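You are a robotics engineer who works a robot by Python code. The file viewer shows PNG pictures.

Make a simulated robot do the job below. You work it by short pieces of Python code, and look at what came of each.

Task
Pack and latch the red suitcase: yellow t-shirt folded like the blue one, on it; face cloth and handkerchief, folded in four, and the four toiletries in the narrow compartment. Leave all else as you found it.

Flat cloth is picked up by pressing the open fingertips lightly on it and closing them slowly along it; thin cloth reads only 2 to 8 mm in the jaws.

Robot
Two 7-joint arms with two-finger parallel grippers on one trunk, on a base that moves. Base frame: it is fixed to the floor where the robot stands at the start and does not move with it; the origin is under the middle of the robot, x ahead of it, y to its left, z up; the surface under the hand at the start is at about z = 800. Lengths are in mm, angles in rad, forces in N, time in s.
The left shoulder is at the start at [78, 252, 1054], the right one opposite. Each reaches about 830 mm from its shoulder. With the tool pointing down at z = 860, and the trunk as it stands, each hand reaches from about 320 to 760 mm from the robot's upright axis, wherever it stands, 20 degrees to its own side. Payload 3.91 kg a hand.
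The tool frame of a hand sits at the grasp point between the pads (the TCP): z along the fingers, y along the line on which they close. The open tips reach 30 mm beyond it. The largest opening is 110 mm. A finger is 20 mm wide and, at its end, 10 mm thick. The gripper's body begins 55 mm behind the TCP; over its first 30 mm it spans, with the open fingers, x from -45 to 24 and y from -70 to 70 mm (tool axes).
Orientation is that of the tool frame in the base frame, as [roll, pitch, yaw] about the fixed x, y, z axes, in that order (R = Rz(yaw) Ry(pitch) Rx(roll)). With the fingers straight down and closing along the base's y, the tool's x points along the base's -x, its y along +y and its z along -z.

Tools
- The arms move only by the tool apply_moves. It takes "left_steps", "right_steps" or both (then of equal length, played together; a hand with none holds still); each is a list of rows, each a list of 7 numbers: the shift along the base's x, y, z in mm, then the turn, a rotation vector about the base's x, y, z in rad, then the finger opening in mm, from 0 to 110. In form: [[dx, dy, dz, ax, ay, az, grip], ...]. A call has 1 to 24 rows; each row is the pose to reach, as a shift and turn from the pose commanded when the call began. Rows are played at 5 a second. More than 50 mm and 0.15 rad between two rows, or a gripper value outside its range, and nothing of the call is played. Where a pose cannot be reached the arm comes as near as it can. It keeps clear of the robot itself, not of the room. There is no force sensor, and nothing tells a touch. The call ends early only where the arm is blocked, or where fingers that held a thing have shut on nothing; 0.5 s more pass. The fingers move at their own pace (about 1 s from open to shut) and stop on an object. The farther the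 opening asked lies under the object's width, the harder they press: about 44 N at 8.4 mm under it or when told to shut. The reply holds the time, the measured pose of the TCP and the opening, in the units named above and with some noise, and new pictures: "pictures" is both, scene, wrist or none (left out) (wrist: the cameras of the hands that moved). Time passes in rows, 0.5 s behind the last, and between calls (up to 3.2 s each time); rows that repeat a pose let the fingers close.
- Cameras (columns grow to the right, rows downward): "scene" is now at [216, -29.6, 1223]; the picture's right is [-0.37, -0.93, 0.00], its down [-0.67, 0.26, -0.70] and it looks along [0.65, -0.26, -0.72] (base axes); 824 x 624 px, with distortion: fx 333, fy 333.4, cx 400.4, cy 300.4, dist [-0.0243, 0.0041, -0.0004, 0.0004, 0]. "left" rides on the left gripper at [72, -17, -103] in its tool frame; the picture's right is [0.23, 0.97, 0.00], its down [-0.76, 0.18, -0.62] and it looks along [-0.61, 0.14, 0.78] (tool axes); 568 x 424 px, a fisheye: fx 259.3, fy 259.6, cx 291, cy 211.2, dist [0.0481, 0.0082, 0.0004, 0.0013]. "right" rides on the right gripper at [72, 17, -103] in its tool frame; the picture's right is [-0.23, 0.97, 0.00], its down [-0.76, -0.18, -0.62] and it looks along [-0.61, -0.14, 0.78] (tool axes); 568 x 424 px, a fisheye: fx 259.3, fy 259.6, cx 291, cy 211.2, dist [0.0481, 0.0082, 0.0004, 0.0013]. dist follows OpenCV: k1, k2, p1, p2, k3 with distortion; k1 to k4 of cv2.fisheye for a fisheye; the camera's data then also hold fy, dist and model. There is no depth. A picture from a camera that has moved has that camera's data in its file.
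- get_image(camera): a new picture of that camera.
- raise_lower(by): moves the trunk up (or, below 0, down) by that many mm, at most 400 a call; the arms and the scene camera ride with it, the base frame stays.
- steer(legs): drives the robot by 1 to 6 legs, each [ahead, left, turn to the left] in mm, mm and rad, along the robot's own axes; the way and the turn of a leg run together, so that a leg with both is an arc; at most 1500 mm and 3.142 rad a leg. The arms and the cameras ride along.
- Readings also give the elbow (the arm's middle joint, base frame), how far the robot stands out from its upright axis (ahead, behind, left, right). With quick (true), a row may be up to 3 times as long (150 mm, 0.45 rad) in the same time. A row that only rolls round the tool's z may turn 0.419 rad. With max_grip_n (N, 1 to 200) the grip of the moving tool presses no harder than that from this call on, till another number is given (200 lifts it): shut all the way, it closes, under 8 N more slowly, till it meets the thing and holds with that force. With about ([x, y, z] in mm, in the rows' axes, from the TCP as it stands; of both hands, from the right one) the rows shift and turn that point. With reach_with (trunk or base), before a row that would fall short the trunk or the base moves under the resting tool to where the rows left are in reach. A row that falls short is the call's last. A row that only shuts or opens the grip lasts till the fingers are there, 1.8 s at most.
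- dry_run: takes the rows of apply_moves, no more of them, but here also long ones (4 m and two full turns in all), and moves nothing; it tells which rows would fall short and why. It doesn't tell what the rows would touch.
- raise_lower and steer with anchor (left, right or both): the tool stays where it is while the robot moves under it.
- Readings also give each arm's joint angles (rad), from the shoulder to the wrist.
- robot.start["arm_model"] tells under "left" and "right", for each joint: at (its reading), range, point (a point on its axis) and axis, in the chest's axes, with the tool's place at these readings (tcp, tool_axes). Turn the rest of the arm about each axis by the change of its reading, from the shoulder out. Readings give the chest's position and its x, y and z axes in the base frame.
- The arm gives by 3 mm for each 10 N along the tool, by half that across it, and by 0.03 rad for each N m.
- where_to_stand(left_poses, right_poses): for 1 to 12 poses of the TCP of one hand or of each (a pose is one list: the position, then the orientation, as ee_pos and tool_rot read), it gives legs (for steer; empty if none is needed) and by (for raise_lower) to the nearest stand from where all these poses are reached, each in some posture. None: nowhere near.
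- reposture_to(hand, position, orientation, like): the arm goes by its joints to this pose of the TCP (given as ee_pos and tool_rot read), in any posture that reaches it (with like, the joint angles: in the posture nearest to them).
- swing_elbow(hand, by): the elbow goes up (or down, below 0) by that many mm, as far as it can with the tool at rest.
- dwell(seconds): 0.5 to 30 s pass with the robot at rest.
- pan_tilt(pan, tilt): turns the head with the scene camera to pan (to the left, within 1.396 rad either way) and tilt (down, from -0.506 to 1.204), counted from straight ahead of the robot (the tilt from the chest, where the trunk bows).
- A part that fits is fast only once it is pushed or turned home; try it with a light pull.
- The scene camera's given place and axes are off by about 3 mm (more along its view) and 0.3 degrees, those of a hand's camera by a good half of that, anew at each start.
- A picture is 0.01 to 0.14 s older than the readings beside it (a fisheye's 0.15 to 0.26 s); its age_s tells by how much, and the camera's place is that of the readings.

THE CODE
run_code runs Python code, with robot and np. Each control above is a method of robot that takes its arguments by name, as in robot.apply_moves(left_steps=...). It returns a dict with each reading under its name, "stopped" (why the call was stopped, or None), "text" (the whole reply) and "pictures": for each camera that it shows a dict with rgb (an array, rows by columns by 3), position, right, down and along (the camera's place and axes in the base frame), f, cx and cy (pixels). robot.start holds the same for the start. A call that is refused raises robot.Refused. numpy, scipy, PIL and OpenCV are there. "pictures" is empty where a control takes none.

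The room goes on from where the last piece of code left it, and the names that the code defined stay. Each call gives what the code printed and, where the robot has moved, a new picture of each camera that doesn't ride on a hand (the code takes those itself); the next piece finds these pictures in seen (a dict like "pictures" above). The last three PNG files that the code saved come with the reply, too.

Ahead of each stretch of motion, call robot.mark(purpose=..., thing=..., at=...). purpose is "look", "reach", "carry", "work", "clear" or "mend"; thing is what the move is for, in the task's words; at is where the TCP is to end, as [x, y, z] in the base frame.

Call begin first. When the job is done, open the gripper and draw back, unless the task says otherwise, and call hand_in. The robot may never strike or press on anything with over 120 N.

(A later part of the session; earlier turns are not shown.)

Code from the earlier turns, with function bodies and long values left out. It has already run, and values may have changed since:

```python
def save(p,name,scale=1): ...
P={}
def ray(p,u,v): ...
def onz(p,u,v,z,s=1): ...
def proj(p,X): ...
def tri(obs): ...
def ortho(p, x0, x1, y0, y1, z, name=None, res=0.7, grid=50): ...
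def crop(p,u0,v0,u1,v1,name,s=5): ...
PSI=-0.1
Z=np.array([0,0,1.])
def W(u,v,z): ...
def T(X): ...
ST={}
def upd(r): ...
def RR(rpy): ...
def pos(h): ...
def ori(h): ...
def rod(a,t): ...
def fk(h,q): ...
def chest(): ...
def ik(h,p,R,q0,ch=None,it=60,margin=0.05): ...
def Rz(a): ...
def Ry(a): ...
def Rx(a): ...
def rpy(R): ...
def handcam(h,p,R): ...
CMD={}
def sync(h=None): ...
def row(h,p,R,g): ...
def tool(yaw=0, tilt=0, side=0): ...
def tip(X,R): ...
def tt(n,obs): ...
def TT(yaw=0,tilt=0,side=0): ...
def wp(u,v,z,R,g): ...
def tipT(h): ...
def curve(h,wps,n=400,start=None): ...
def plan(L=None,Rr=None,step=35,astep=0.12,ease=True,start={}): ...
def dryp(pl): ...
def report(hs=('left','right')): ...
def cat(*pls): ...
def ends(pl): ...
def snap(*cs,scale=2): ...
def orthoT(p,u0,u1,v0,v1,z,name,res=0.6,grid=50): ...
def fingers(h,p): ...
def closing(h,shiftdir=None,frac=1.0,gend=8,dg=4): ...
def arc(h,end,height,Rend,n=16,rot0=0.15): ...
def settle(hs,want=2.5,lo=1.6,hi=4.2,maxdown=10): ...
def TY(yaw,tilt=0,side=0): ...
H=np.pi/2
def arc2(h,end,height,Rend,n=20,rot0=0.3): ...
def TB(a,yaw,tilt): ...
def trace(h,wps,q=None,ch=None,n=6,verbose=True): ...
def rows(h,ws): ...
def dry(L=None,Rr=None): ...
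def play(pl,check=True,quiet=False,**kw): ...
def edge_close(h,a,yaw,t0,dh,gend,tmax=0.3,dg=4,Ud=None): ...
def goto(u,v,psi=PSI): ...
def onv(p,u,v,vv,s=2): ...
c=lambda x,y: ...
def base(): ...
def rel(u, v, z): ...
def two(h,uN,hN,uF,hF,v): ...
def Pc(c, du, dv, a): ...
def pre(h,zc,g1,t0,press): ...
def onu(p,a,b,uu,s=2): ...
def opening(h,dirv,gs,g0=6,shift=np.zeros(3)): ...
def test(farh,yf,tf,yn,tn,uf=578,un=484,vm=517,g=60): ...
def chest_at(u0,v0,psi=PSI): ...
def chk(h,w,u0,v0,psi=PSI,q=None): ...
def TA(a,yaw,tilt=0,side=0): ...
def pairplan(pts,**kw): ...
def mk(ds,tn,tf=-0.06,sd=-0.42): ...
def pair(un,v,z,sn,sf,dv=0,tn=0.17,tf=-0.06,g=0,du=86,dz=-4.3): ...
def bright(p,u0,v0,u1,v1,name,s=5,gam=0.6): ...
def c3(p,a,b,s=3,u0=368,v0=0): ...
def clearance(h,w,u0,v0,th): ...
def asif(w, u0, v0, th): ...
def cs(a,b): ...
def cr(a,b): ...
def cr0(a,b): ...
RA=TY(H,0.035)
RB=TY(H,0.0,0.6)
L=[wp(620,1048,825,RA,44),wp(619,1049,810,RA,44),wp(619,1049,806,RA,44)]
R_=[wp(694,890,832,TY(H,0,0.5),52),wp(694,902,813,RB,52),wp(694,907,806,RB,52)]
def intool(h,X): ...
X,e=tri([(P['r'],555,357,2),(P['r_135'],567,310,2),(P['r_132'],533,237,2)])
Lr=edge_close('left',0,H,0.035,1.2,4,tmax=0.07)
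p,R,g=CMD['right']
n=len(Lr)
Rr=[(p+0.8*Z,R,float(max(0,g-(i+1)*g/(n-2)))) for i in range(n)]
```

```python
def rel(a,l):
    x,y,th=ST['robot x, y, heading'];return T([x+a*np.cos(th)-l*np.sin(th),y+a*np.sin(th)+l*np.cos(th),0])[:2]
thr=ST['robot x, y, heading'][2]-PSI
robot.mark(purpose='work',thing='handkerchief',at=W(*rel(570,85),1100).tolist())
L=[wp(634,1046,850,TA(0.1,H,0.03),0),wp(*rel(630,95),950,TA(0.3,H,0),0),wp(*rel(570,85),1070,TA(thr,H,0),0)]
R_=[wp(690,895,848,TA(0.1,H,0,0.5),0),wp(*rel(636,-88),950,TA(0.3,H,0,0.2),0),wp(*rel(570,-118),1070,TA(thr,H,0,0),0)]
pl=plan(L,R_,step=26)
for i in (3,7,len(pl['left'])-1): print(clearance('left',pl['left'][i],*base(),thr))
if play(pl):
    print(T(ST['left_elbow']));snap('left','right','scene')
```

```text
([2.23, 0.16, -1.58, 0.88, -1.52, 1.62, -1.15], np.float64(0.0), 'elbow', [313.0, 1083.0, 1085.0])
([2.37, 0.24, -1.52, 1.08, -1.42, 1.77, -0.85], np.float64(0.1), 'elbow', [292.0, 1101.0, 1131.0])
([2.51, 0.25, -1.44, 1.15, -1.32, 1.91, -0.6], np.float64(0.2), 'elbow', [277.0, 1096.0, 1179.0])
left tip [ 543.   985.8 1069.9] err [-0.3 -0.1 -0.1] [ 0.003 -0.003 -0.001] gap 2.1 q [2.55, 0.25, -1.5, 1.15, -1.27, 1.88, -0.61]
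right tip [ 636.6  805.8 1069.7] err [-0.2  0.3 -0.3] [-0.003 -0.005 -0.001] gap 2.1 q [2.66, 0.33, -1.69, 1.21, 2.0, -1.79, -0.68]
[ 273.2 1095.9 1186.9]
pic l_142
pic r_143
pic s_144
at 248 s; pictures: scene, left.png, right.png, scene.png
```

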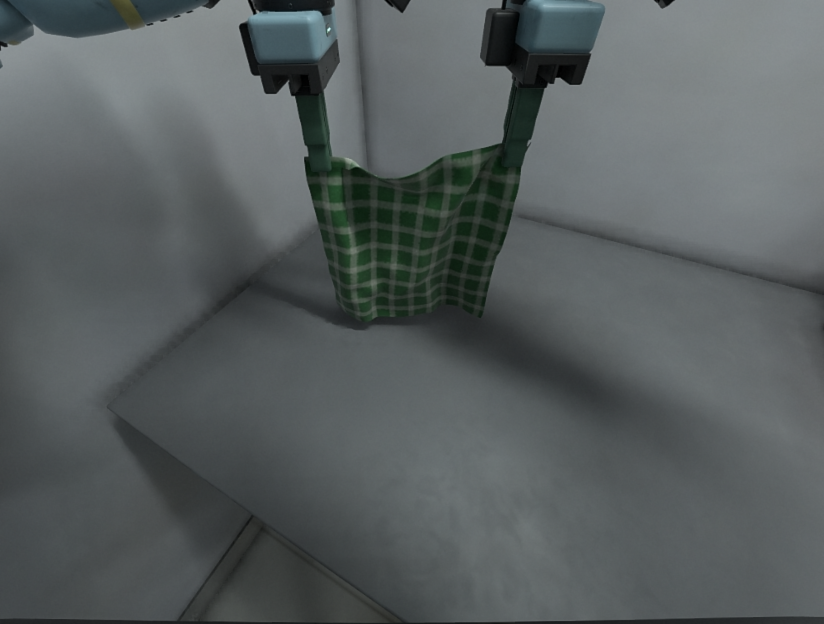

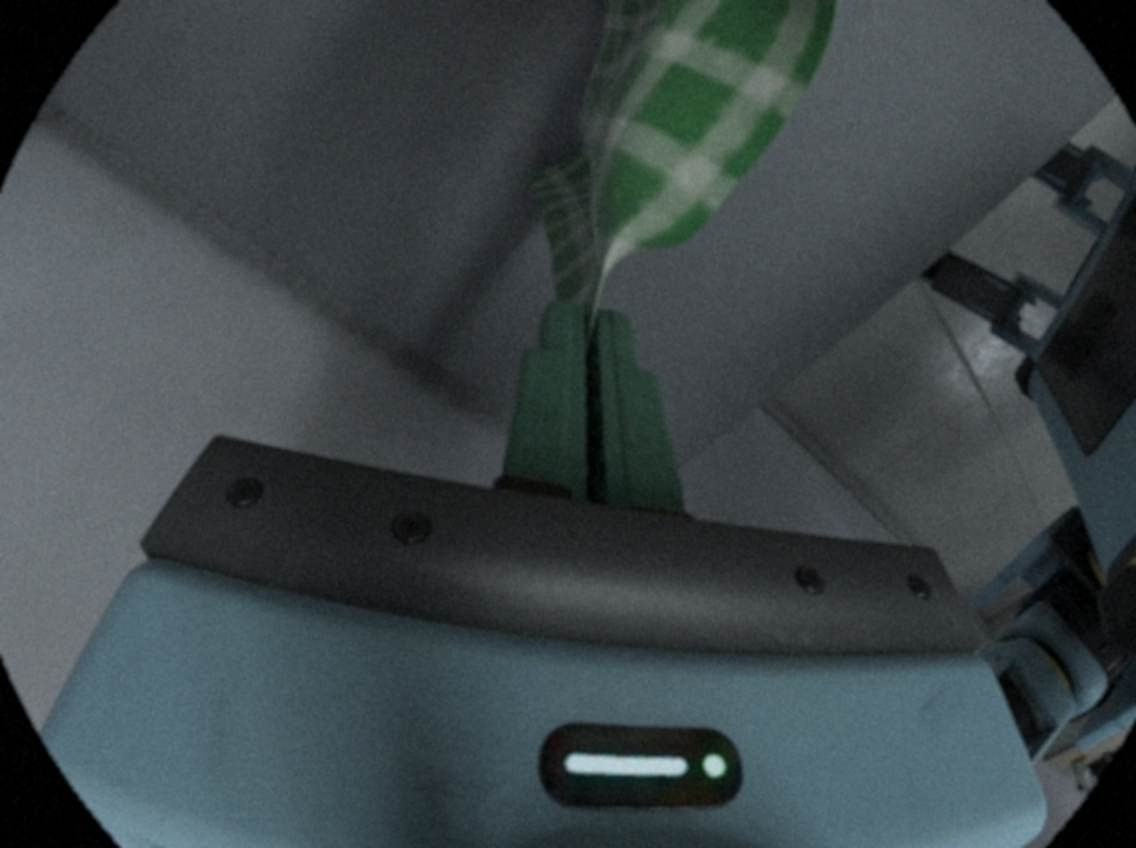

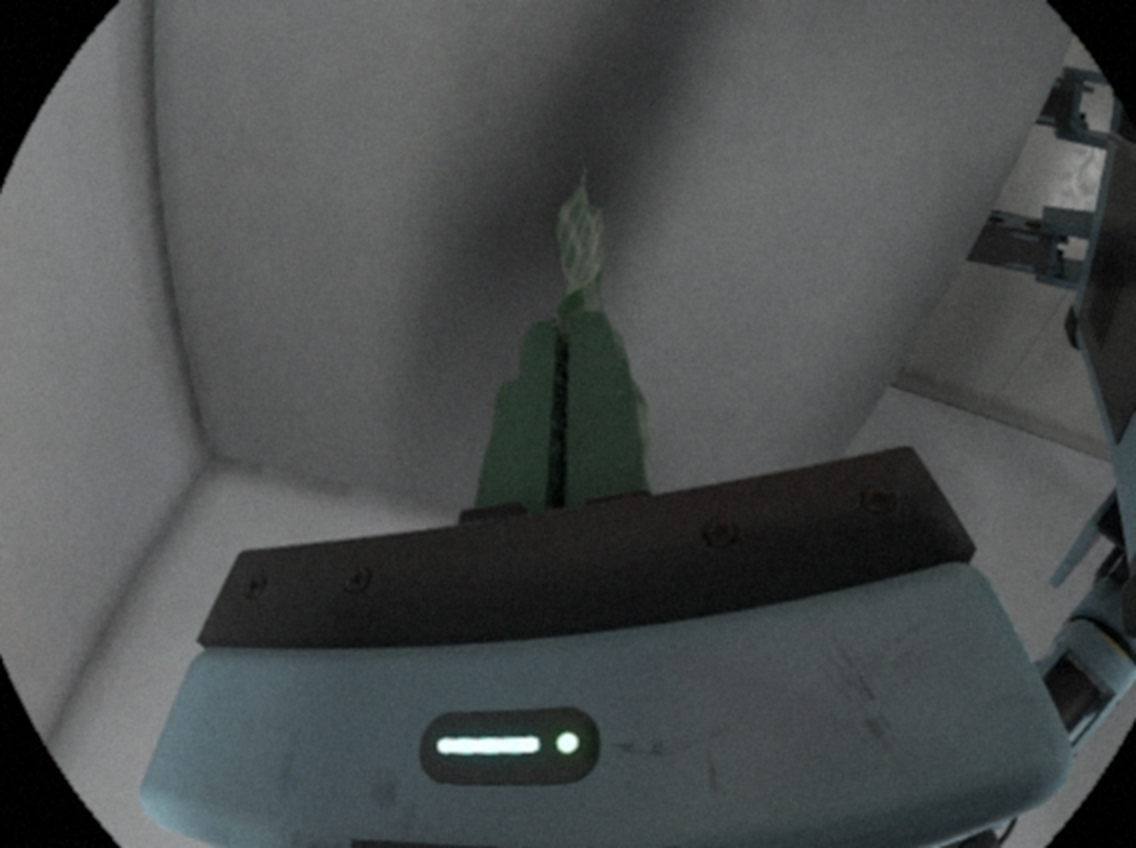

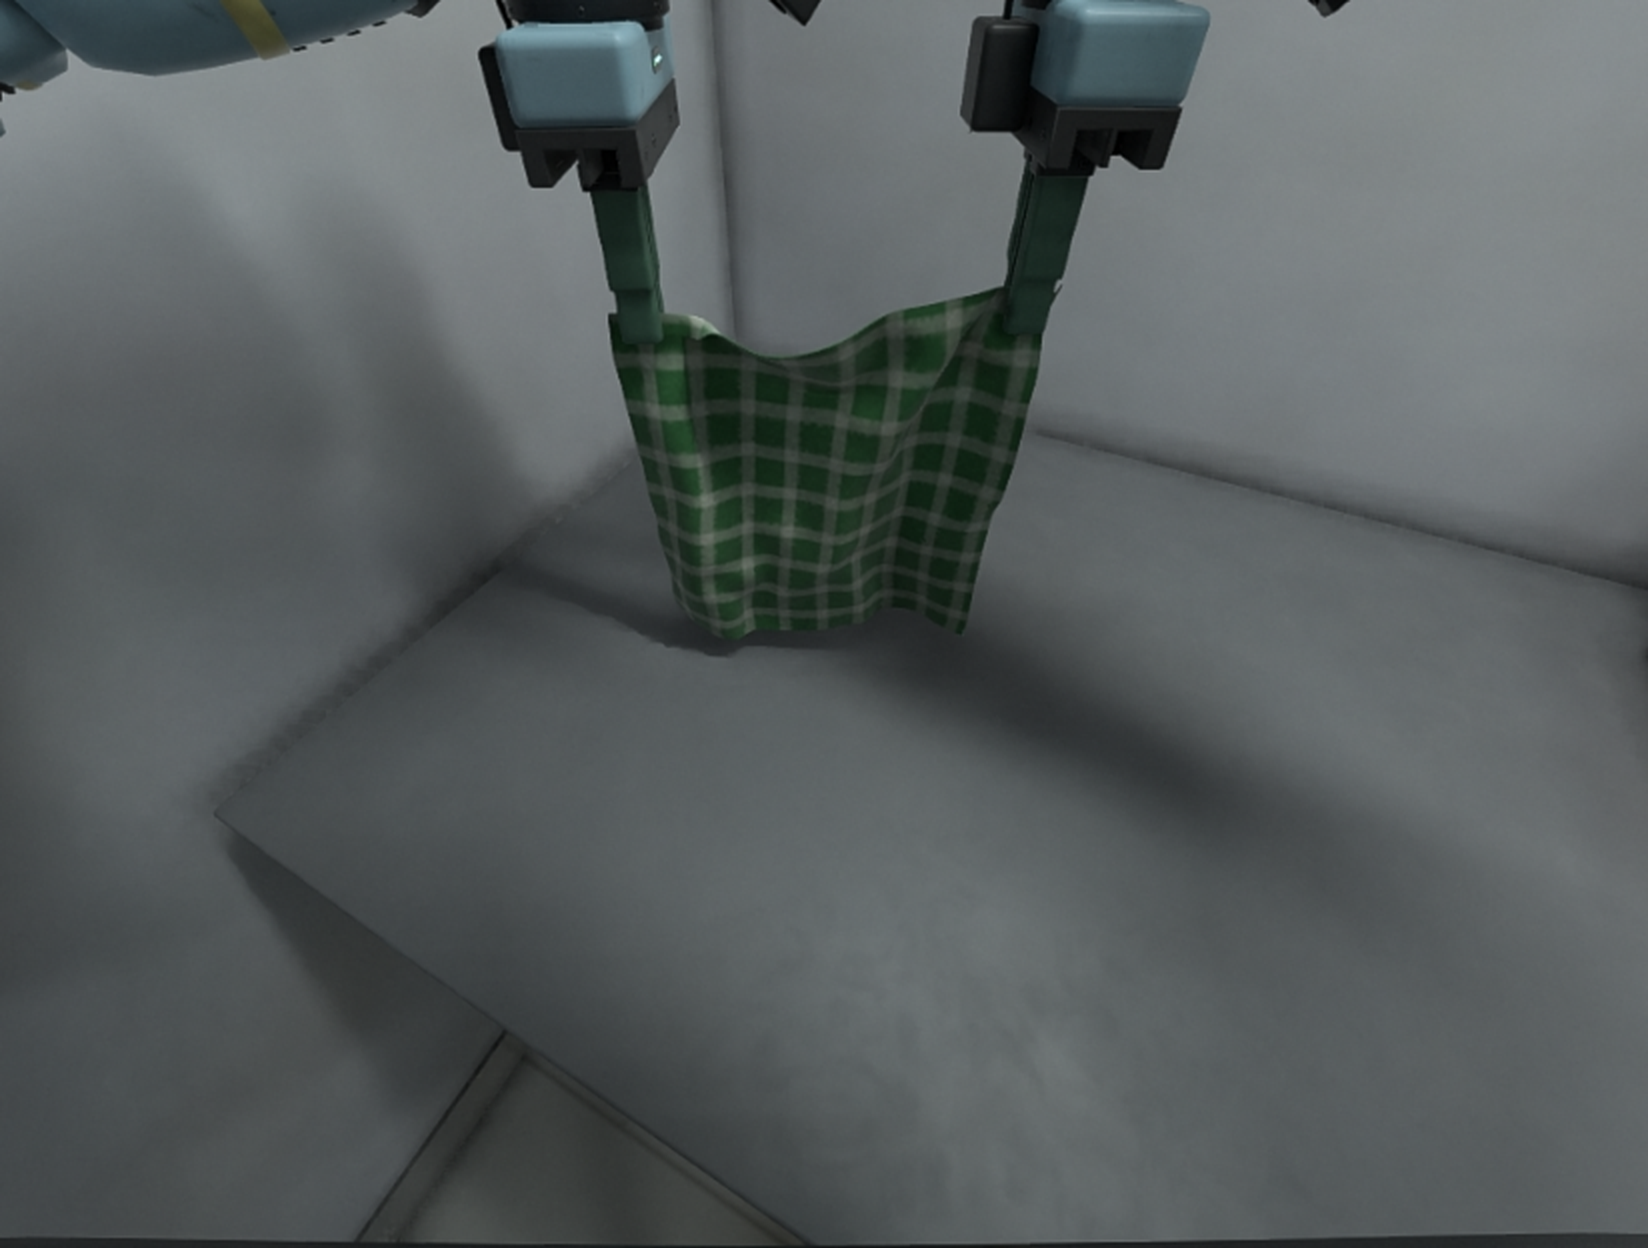

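```python
tt('botR',[(P['s'],963,636,2),(P['r'],585,168,2)])
tt('botL',[(P['s'],676,597,2),(P['l'],528,180,2)])
bright(P['s'],285,125,550,335,'a.png',6,0.7)
robot.mark(purpose='carry',thing='handkerchief',at=W(605,590,1100).tolist())
r=goto(35,505)
snap('left','right')
```

```text
botR [637.1 798.6 831.8] [2.7, 2.7]
botL [ 568.7 1016.8  833.3] [2.4, 2.4]
stopped None base [ 36.  508.6   0. ] -0.102 out [630.0, 310.0, 380.0, 400.0] t 250.0
left tip [ 603.7  595.2 1069.7] err [0. 0. 0.] [0. 0. 0.] gap 2.1 q [2.55, 0.25, -1.5, 1.15, -1.27, 1.88, -0.61]
right tip [ 604.9  391.8 1069.5] err [0. 0. 0.] [0. 0. 0.] gap 2.1 q [2.65, 0.33, -1.69, 1.21, 2.0, -1.79, -0.68]
pic l_145
pic r_146
at 252 s; pictures: scene, a.png, left.png, right.png
```

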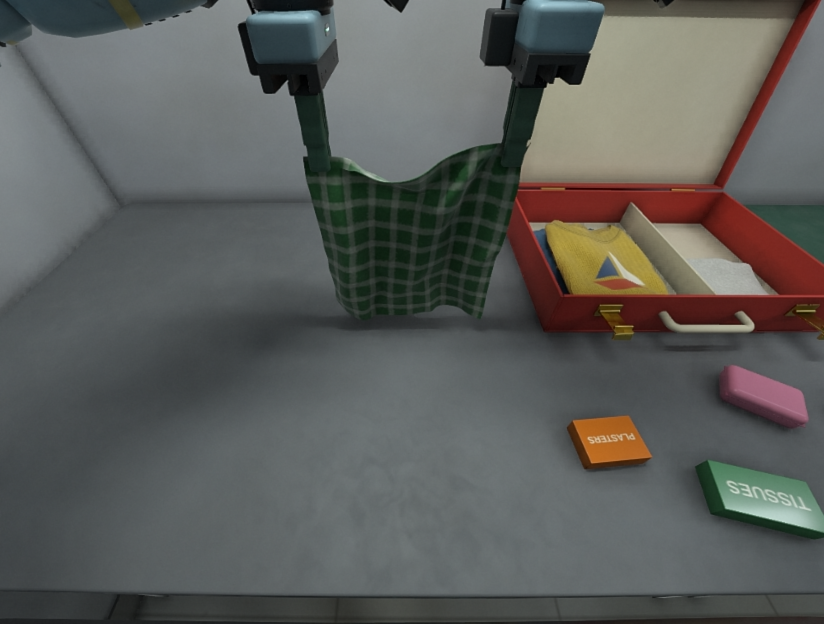

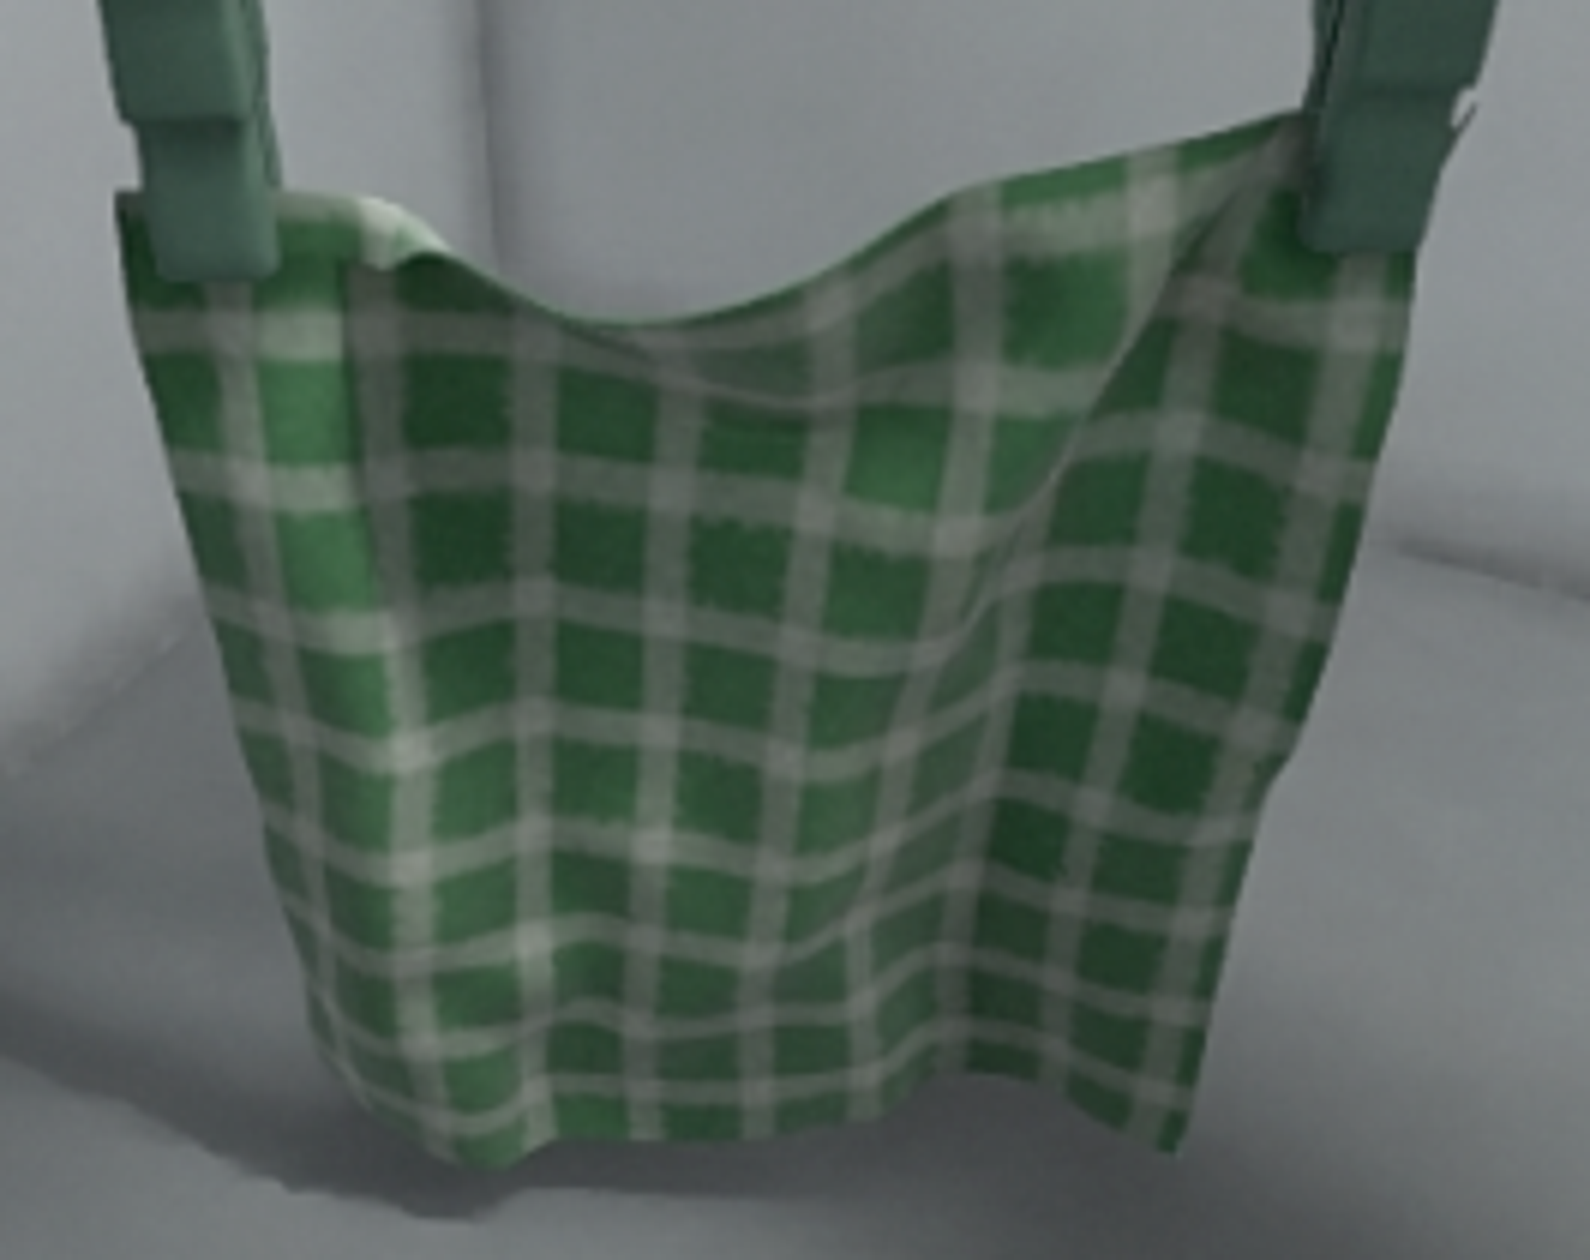

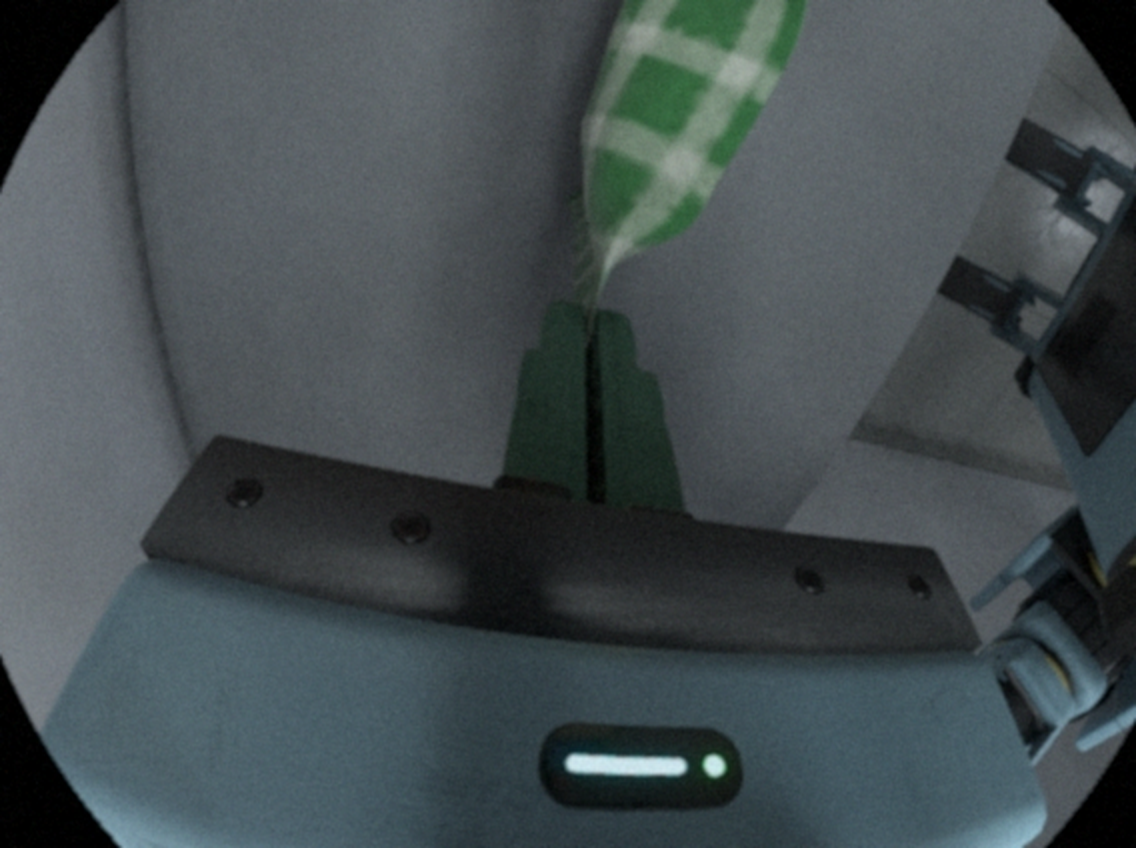

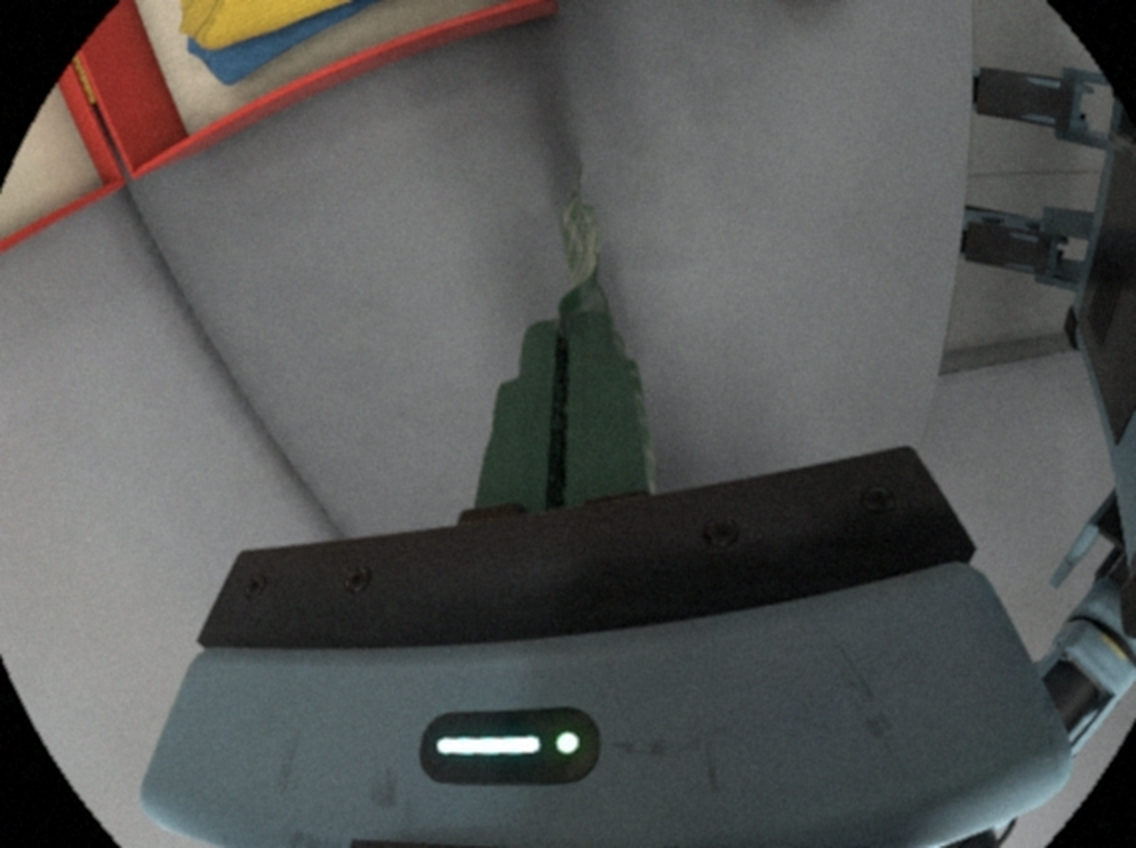

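```python
s=seen['scene']
bright(s,285,125,550,335,'a.png',6,0.7)
robot.mark(purpose='work',thing='handkerchief',at=W(465,620,1085).tolist())
R2=TB(0,H,0)
pl=plan([wp(462,622,1058,R2,0)],[wp(465,395,1055,R2,0)],step=22)
if play(pl): snap('scene');bright(P['s'],190,200,620,450,'a.png',4,0.7)
```

```text
left tip [ 461.6  623.  1057.6] err [-0.4  1.1 -0.4] [-0.004 -0.    -0.001] gap 2.1 q [2.63, 0.55, -1.47, 1.83, -1.06, 1.79, -0.21]
right tip [ 464.7  395.  1054.9] err [-0.4  0.2 -0.1] [-0.004 -0.003  0.003] gap 2.1 q [2.74, 0.55, -1.61, 1.83, 2.13, -1.7, -0.26]
pic s_147
at 256 s; pictures: scene, scene.png, a.png
```

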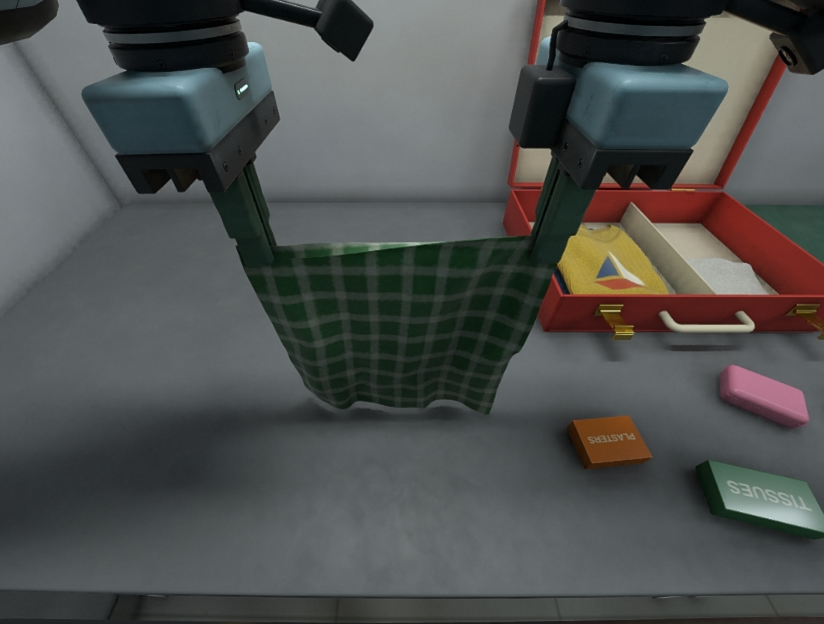

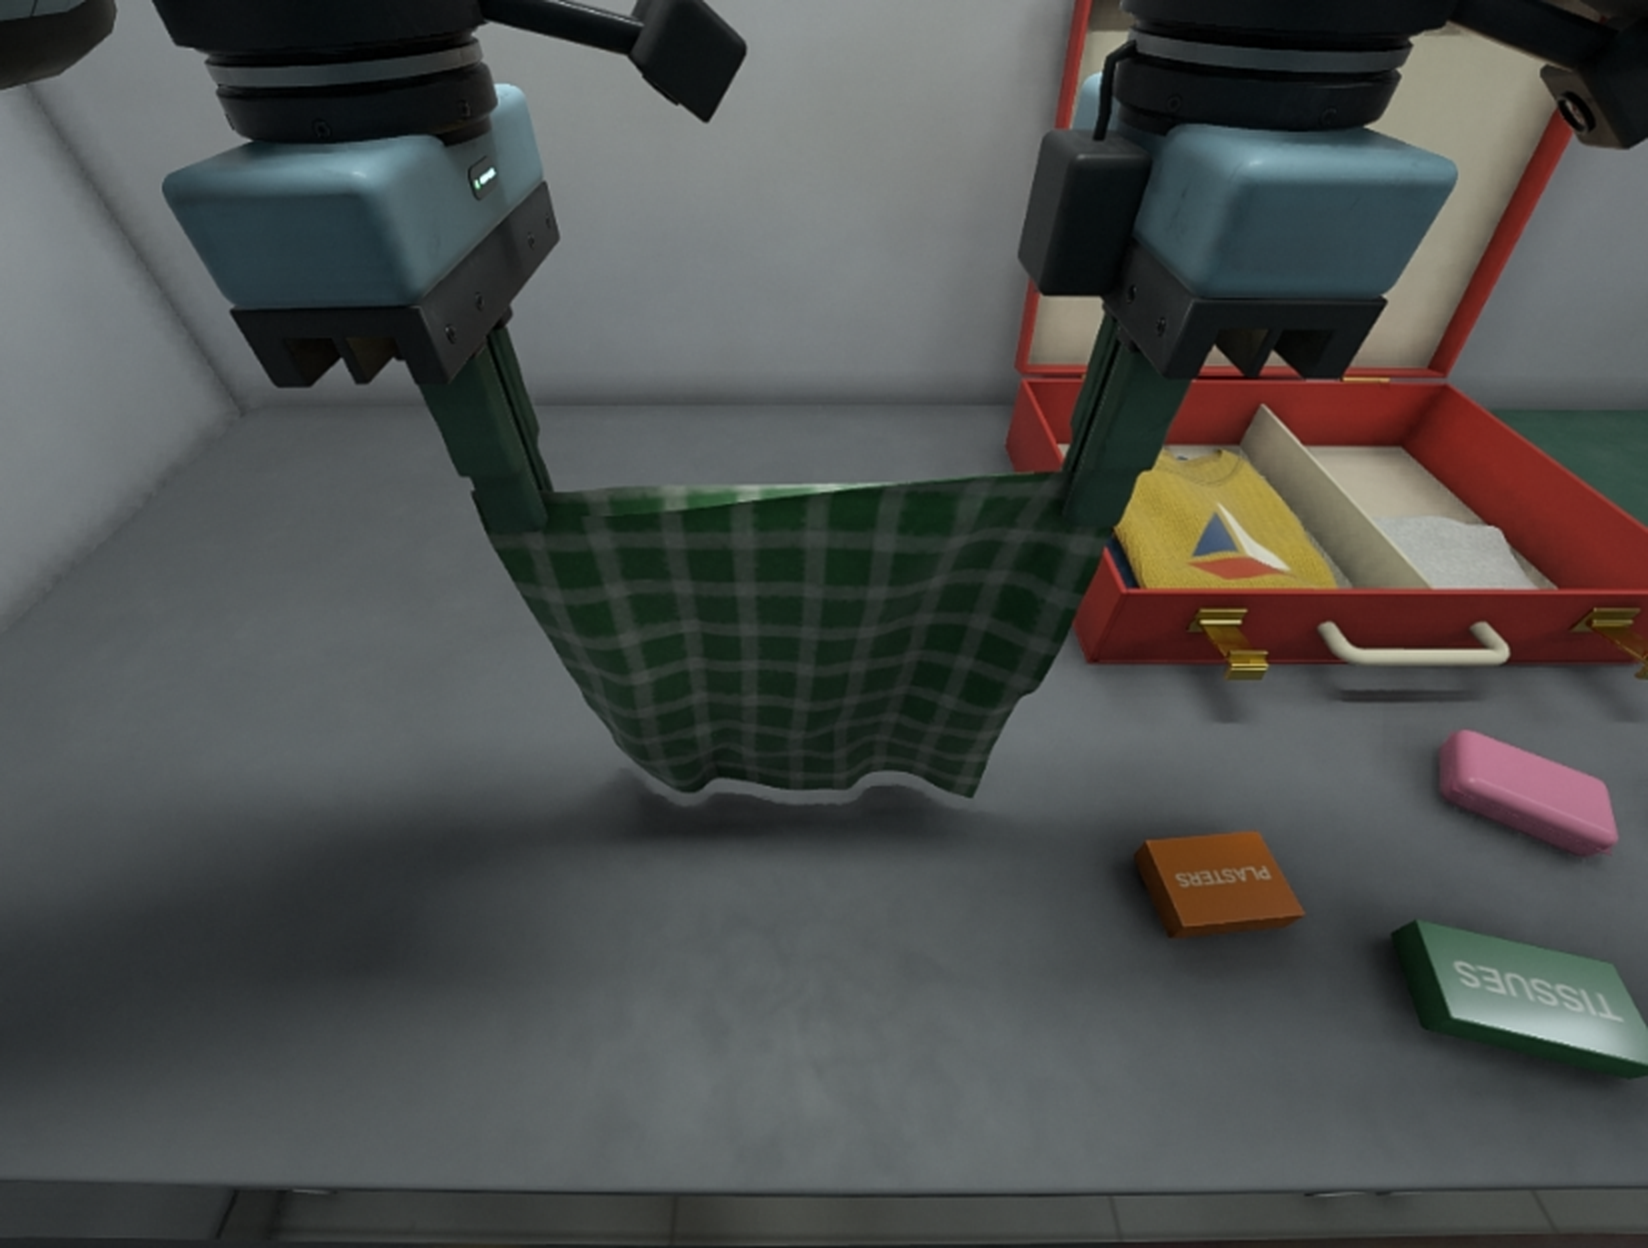

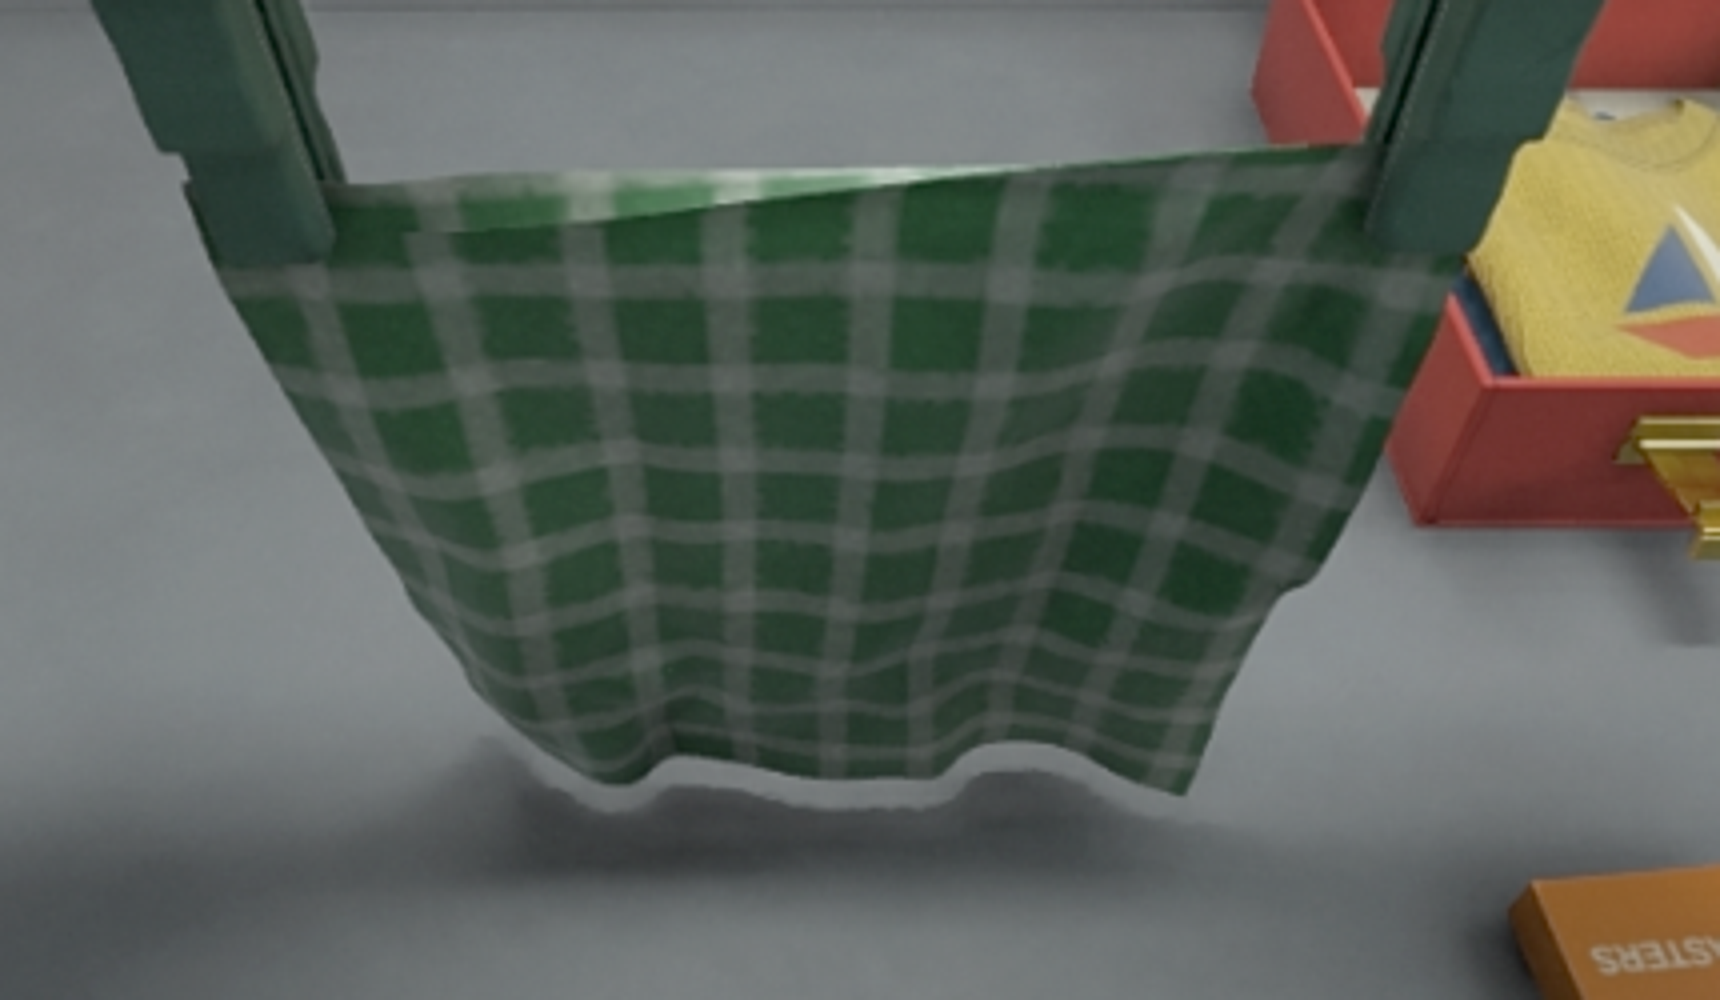

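```python
pp=[onu(P['s'],190+(x+.5)/4-.5,200+(y+.5)/4-.5,467,1) for x,y in((440,283),(590,280),(725,281),(873,283),(1015,283),(725,381),(730,462),(735,532))]
print(np.array(pp))
robot.mark(purpose='work',thing='handkerchief',at=W(630,620,945).tolist())
path=[(478,240),(510,222),(548,200),(590,160),(618,128),(630,113)]
L=[wp(u-3,621,803.3+h,R2,0) for u,h in path]
R_=[wp(u,396,799+h,R2,0) for u,h in path]
pl=plan(L,R_,step=17);print(len(pl['left']))
if play(pl): snap('left','right','scene')
```

```text
[[ 467.   593.3 1042.1]
 [ 467.   561.9 1042.9]
 [ 467.   533.9 1042.6]
 [ 467.   503.1 1042.1]
 [ 467.   473.6 1042.1]
 [ 467.   535.7 1013.4]
 [ 467.   536.2  986.3]
 [ 467.   536.6  959.8]]
15
left tip [627.3 621.4 916.3] err [0.3 0.4 0. ] [-0.    -0.001  0.001] gap 2.1 q [2.35, 0.37, -1.65, 1.33, -1.39, 1.62, -0.61]
right tip [629.9 396.3 911.6] err [-0.1  0.5 -0.4] [-0.004 -0.001  0.004] gap 2.1 q [2.43, 0.36, -1.8, 1.33, 1.86, -1.52, -0.64]
pic l_148
pic r_149
pic s_150
at 260 s; pictures: scene, left.png, right.png, scene.png
```

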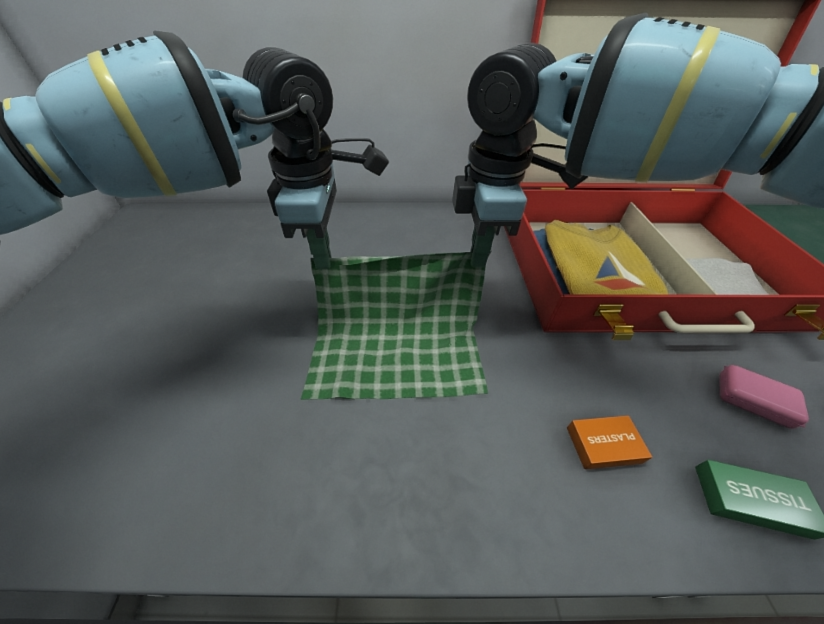

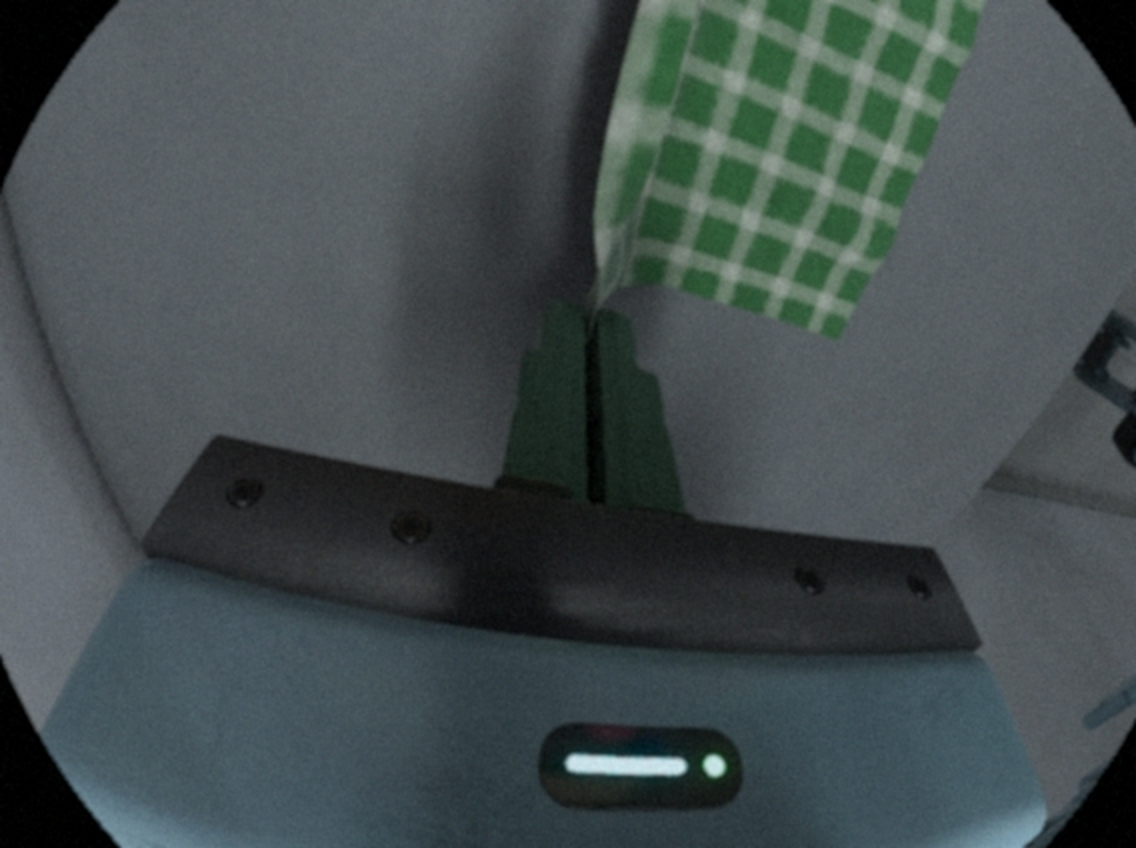

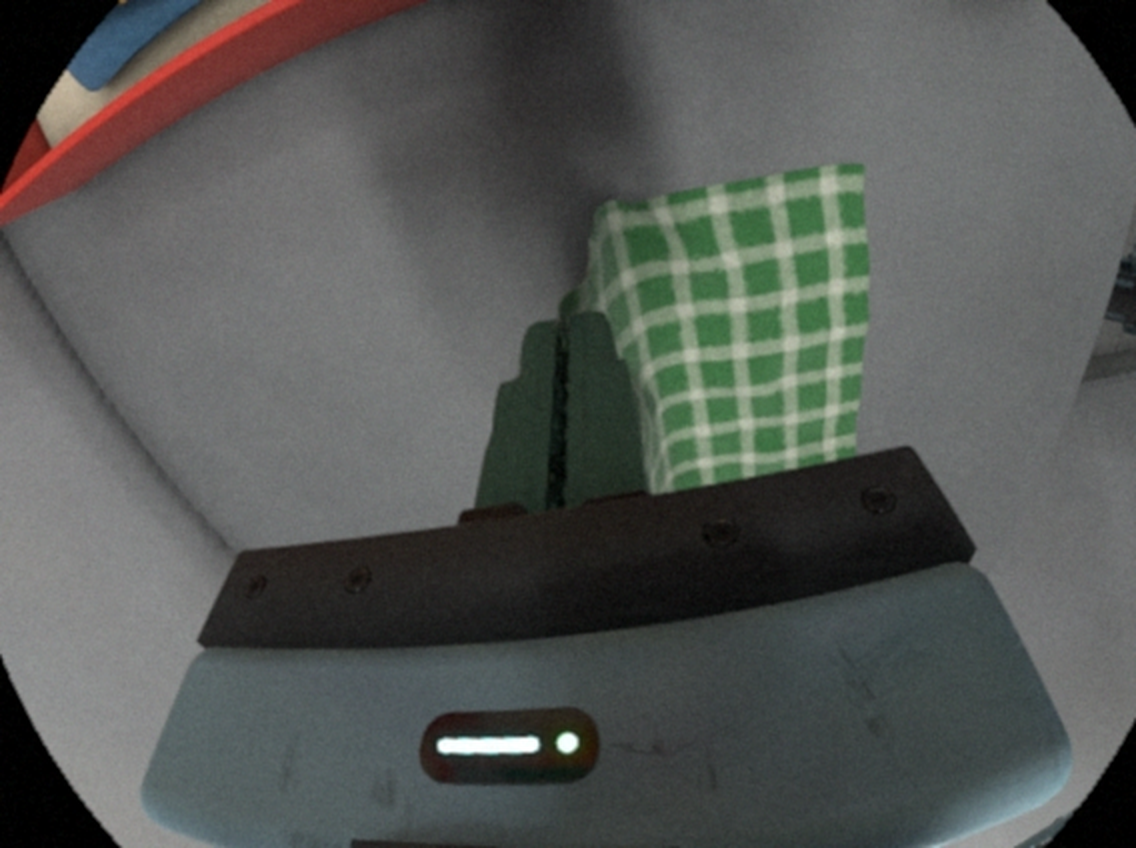

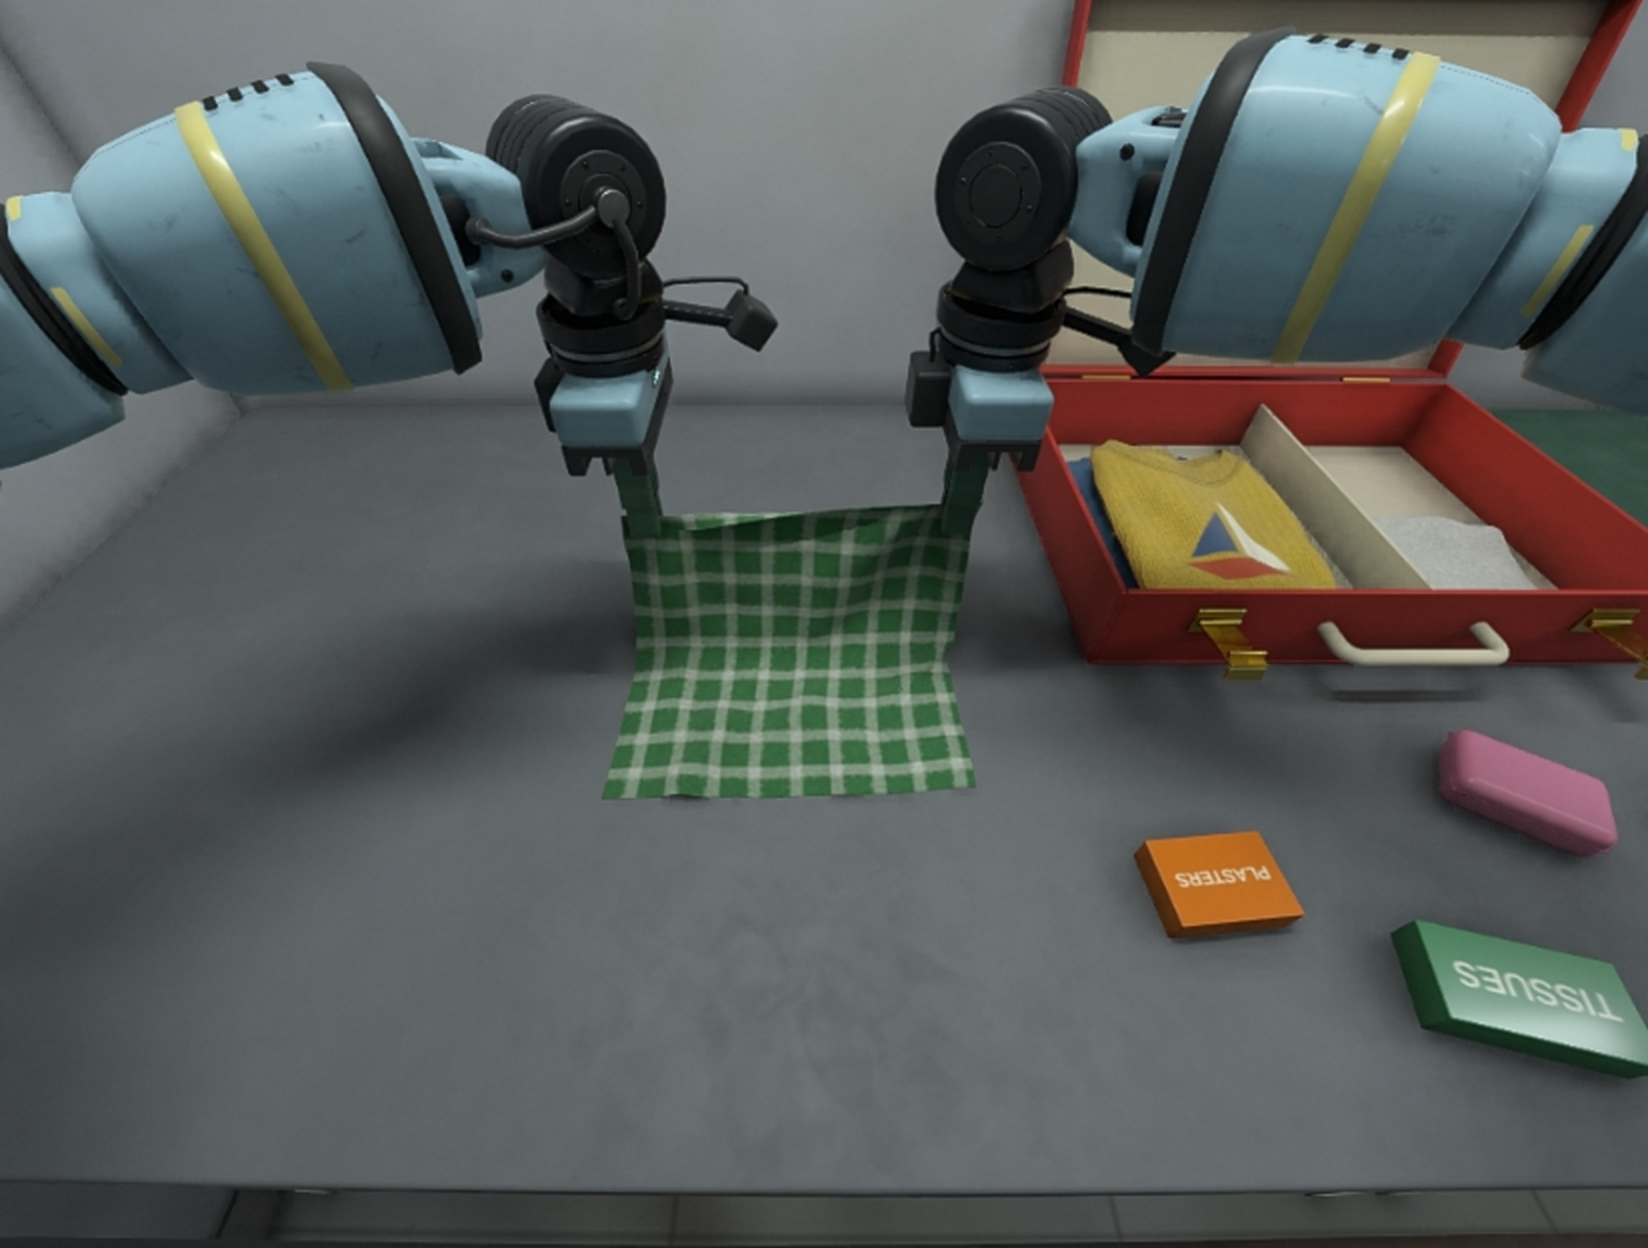

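```python
print('scene',T(onz(P['s'],602,798,802.5,2)),T(onz(P['s'],976,787,802.5,2)),T(onz(P['s'],790,797,802.5,2)))
print('left cam',T(onz(P['l'],839,339,804.5,2)),T(onz(P['l'],680,287,804.5,2)))
print('right cam',T(onz(P['r'],863,164,798.7,2)),T(onz(P['r'],660,198,798.7,2)))
orthoT(P['s'],440,680,340,680,802.5,'a.png',res=0.35,grid=20)
```

```text
scene [477.2 646.4 802.5] [485.9 387.9 802.5] [478.4 517.1 802.5]
left cam [470.4 644.9 804.5] [571.3 640.6 804.5]
right cam [487.7 387.8 798.7] [591.3 390.9 798.7]
at 260 s; pictures: a.png
```

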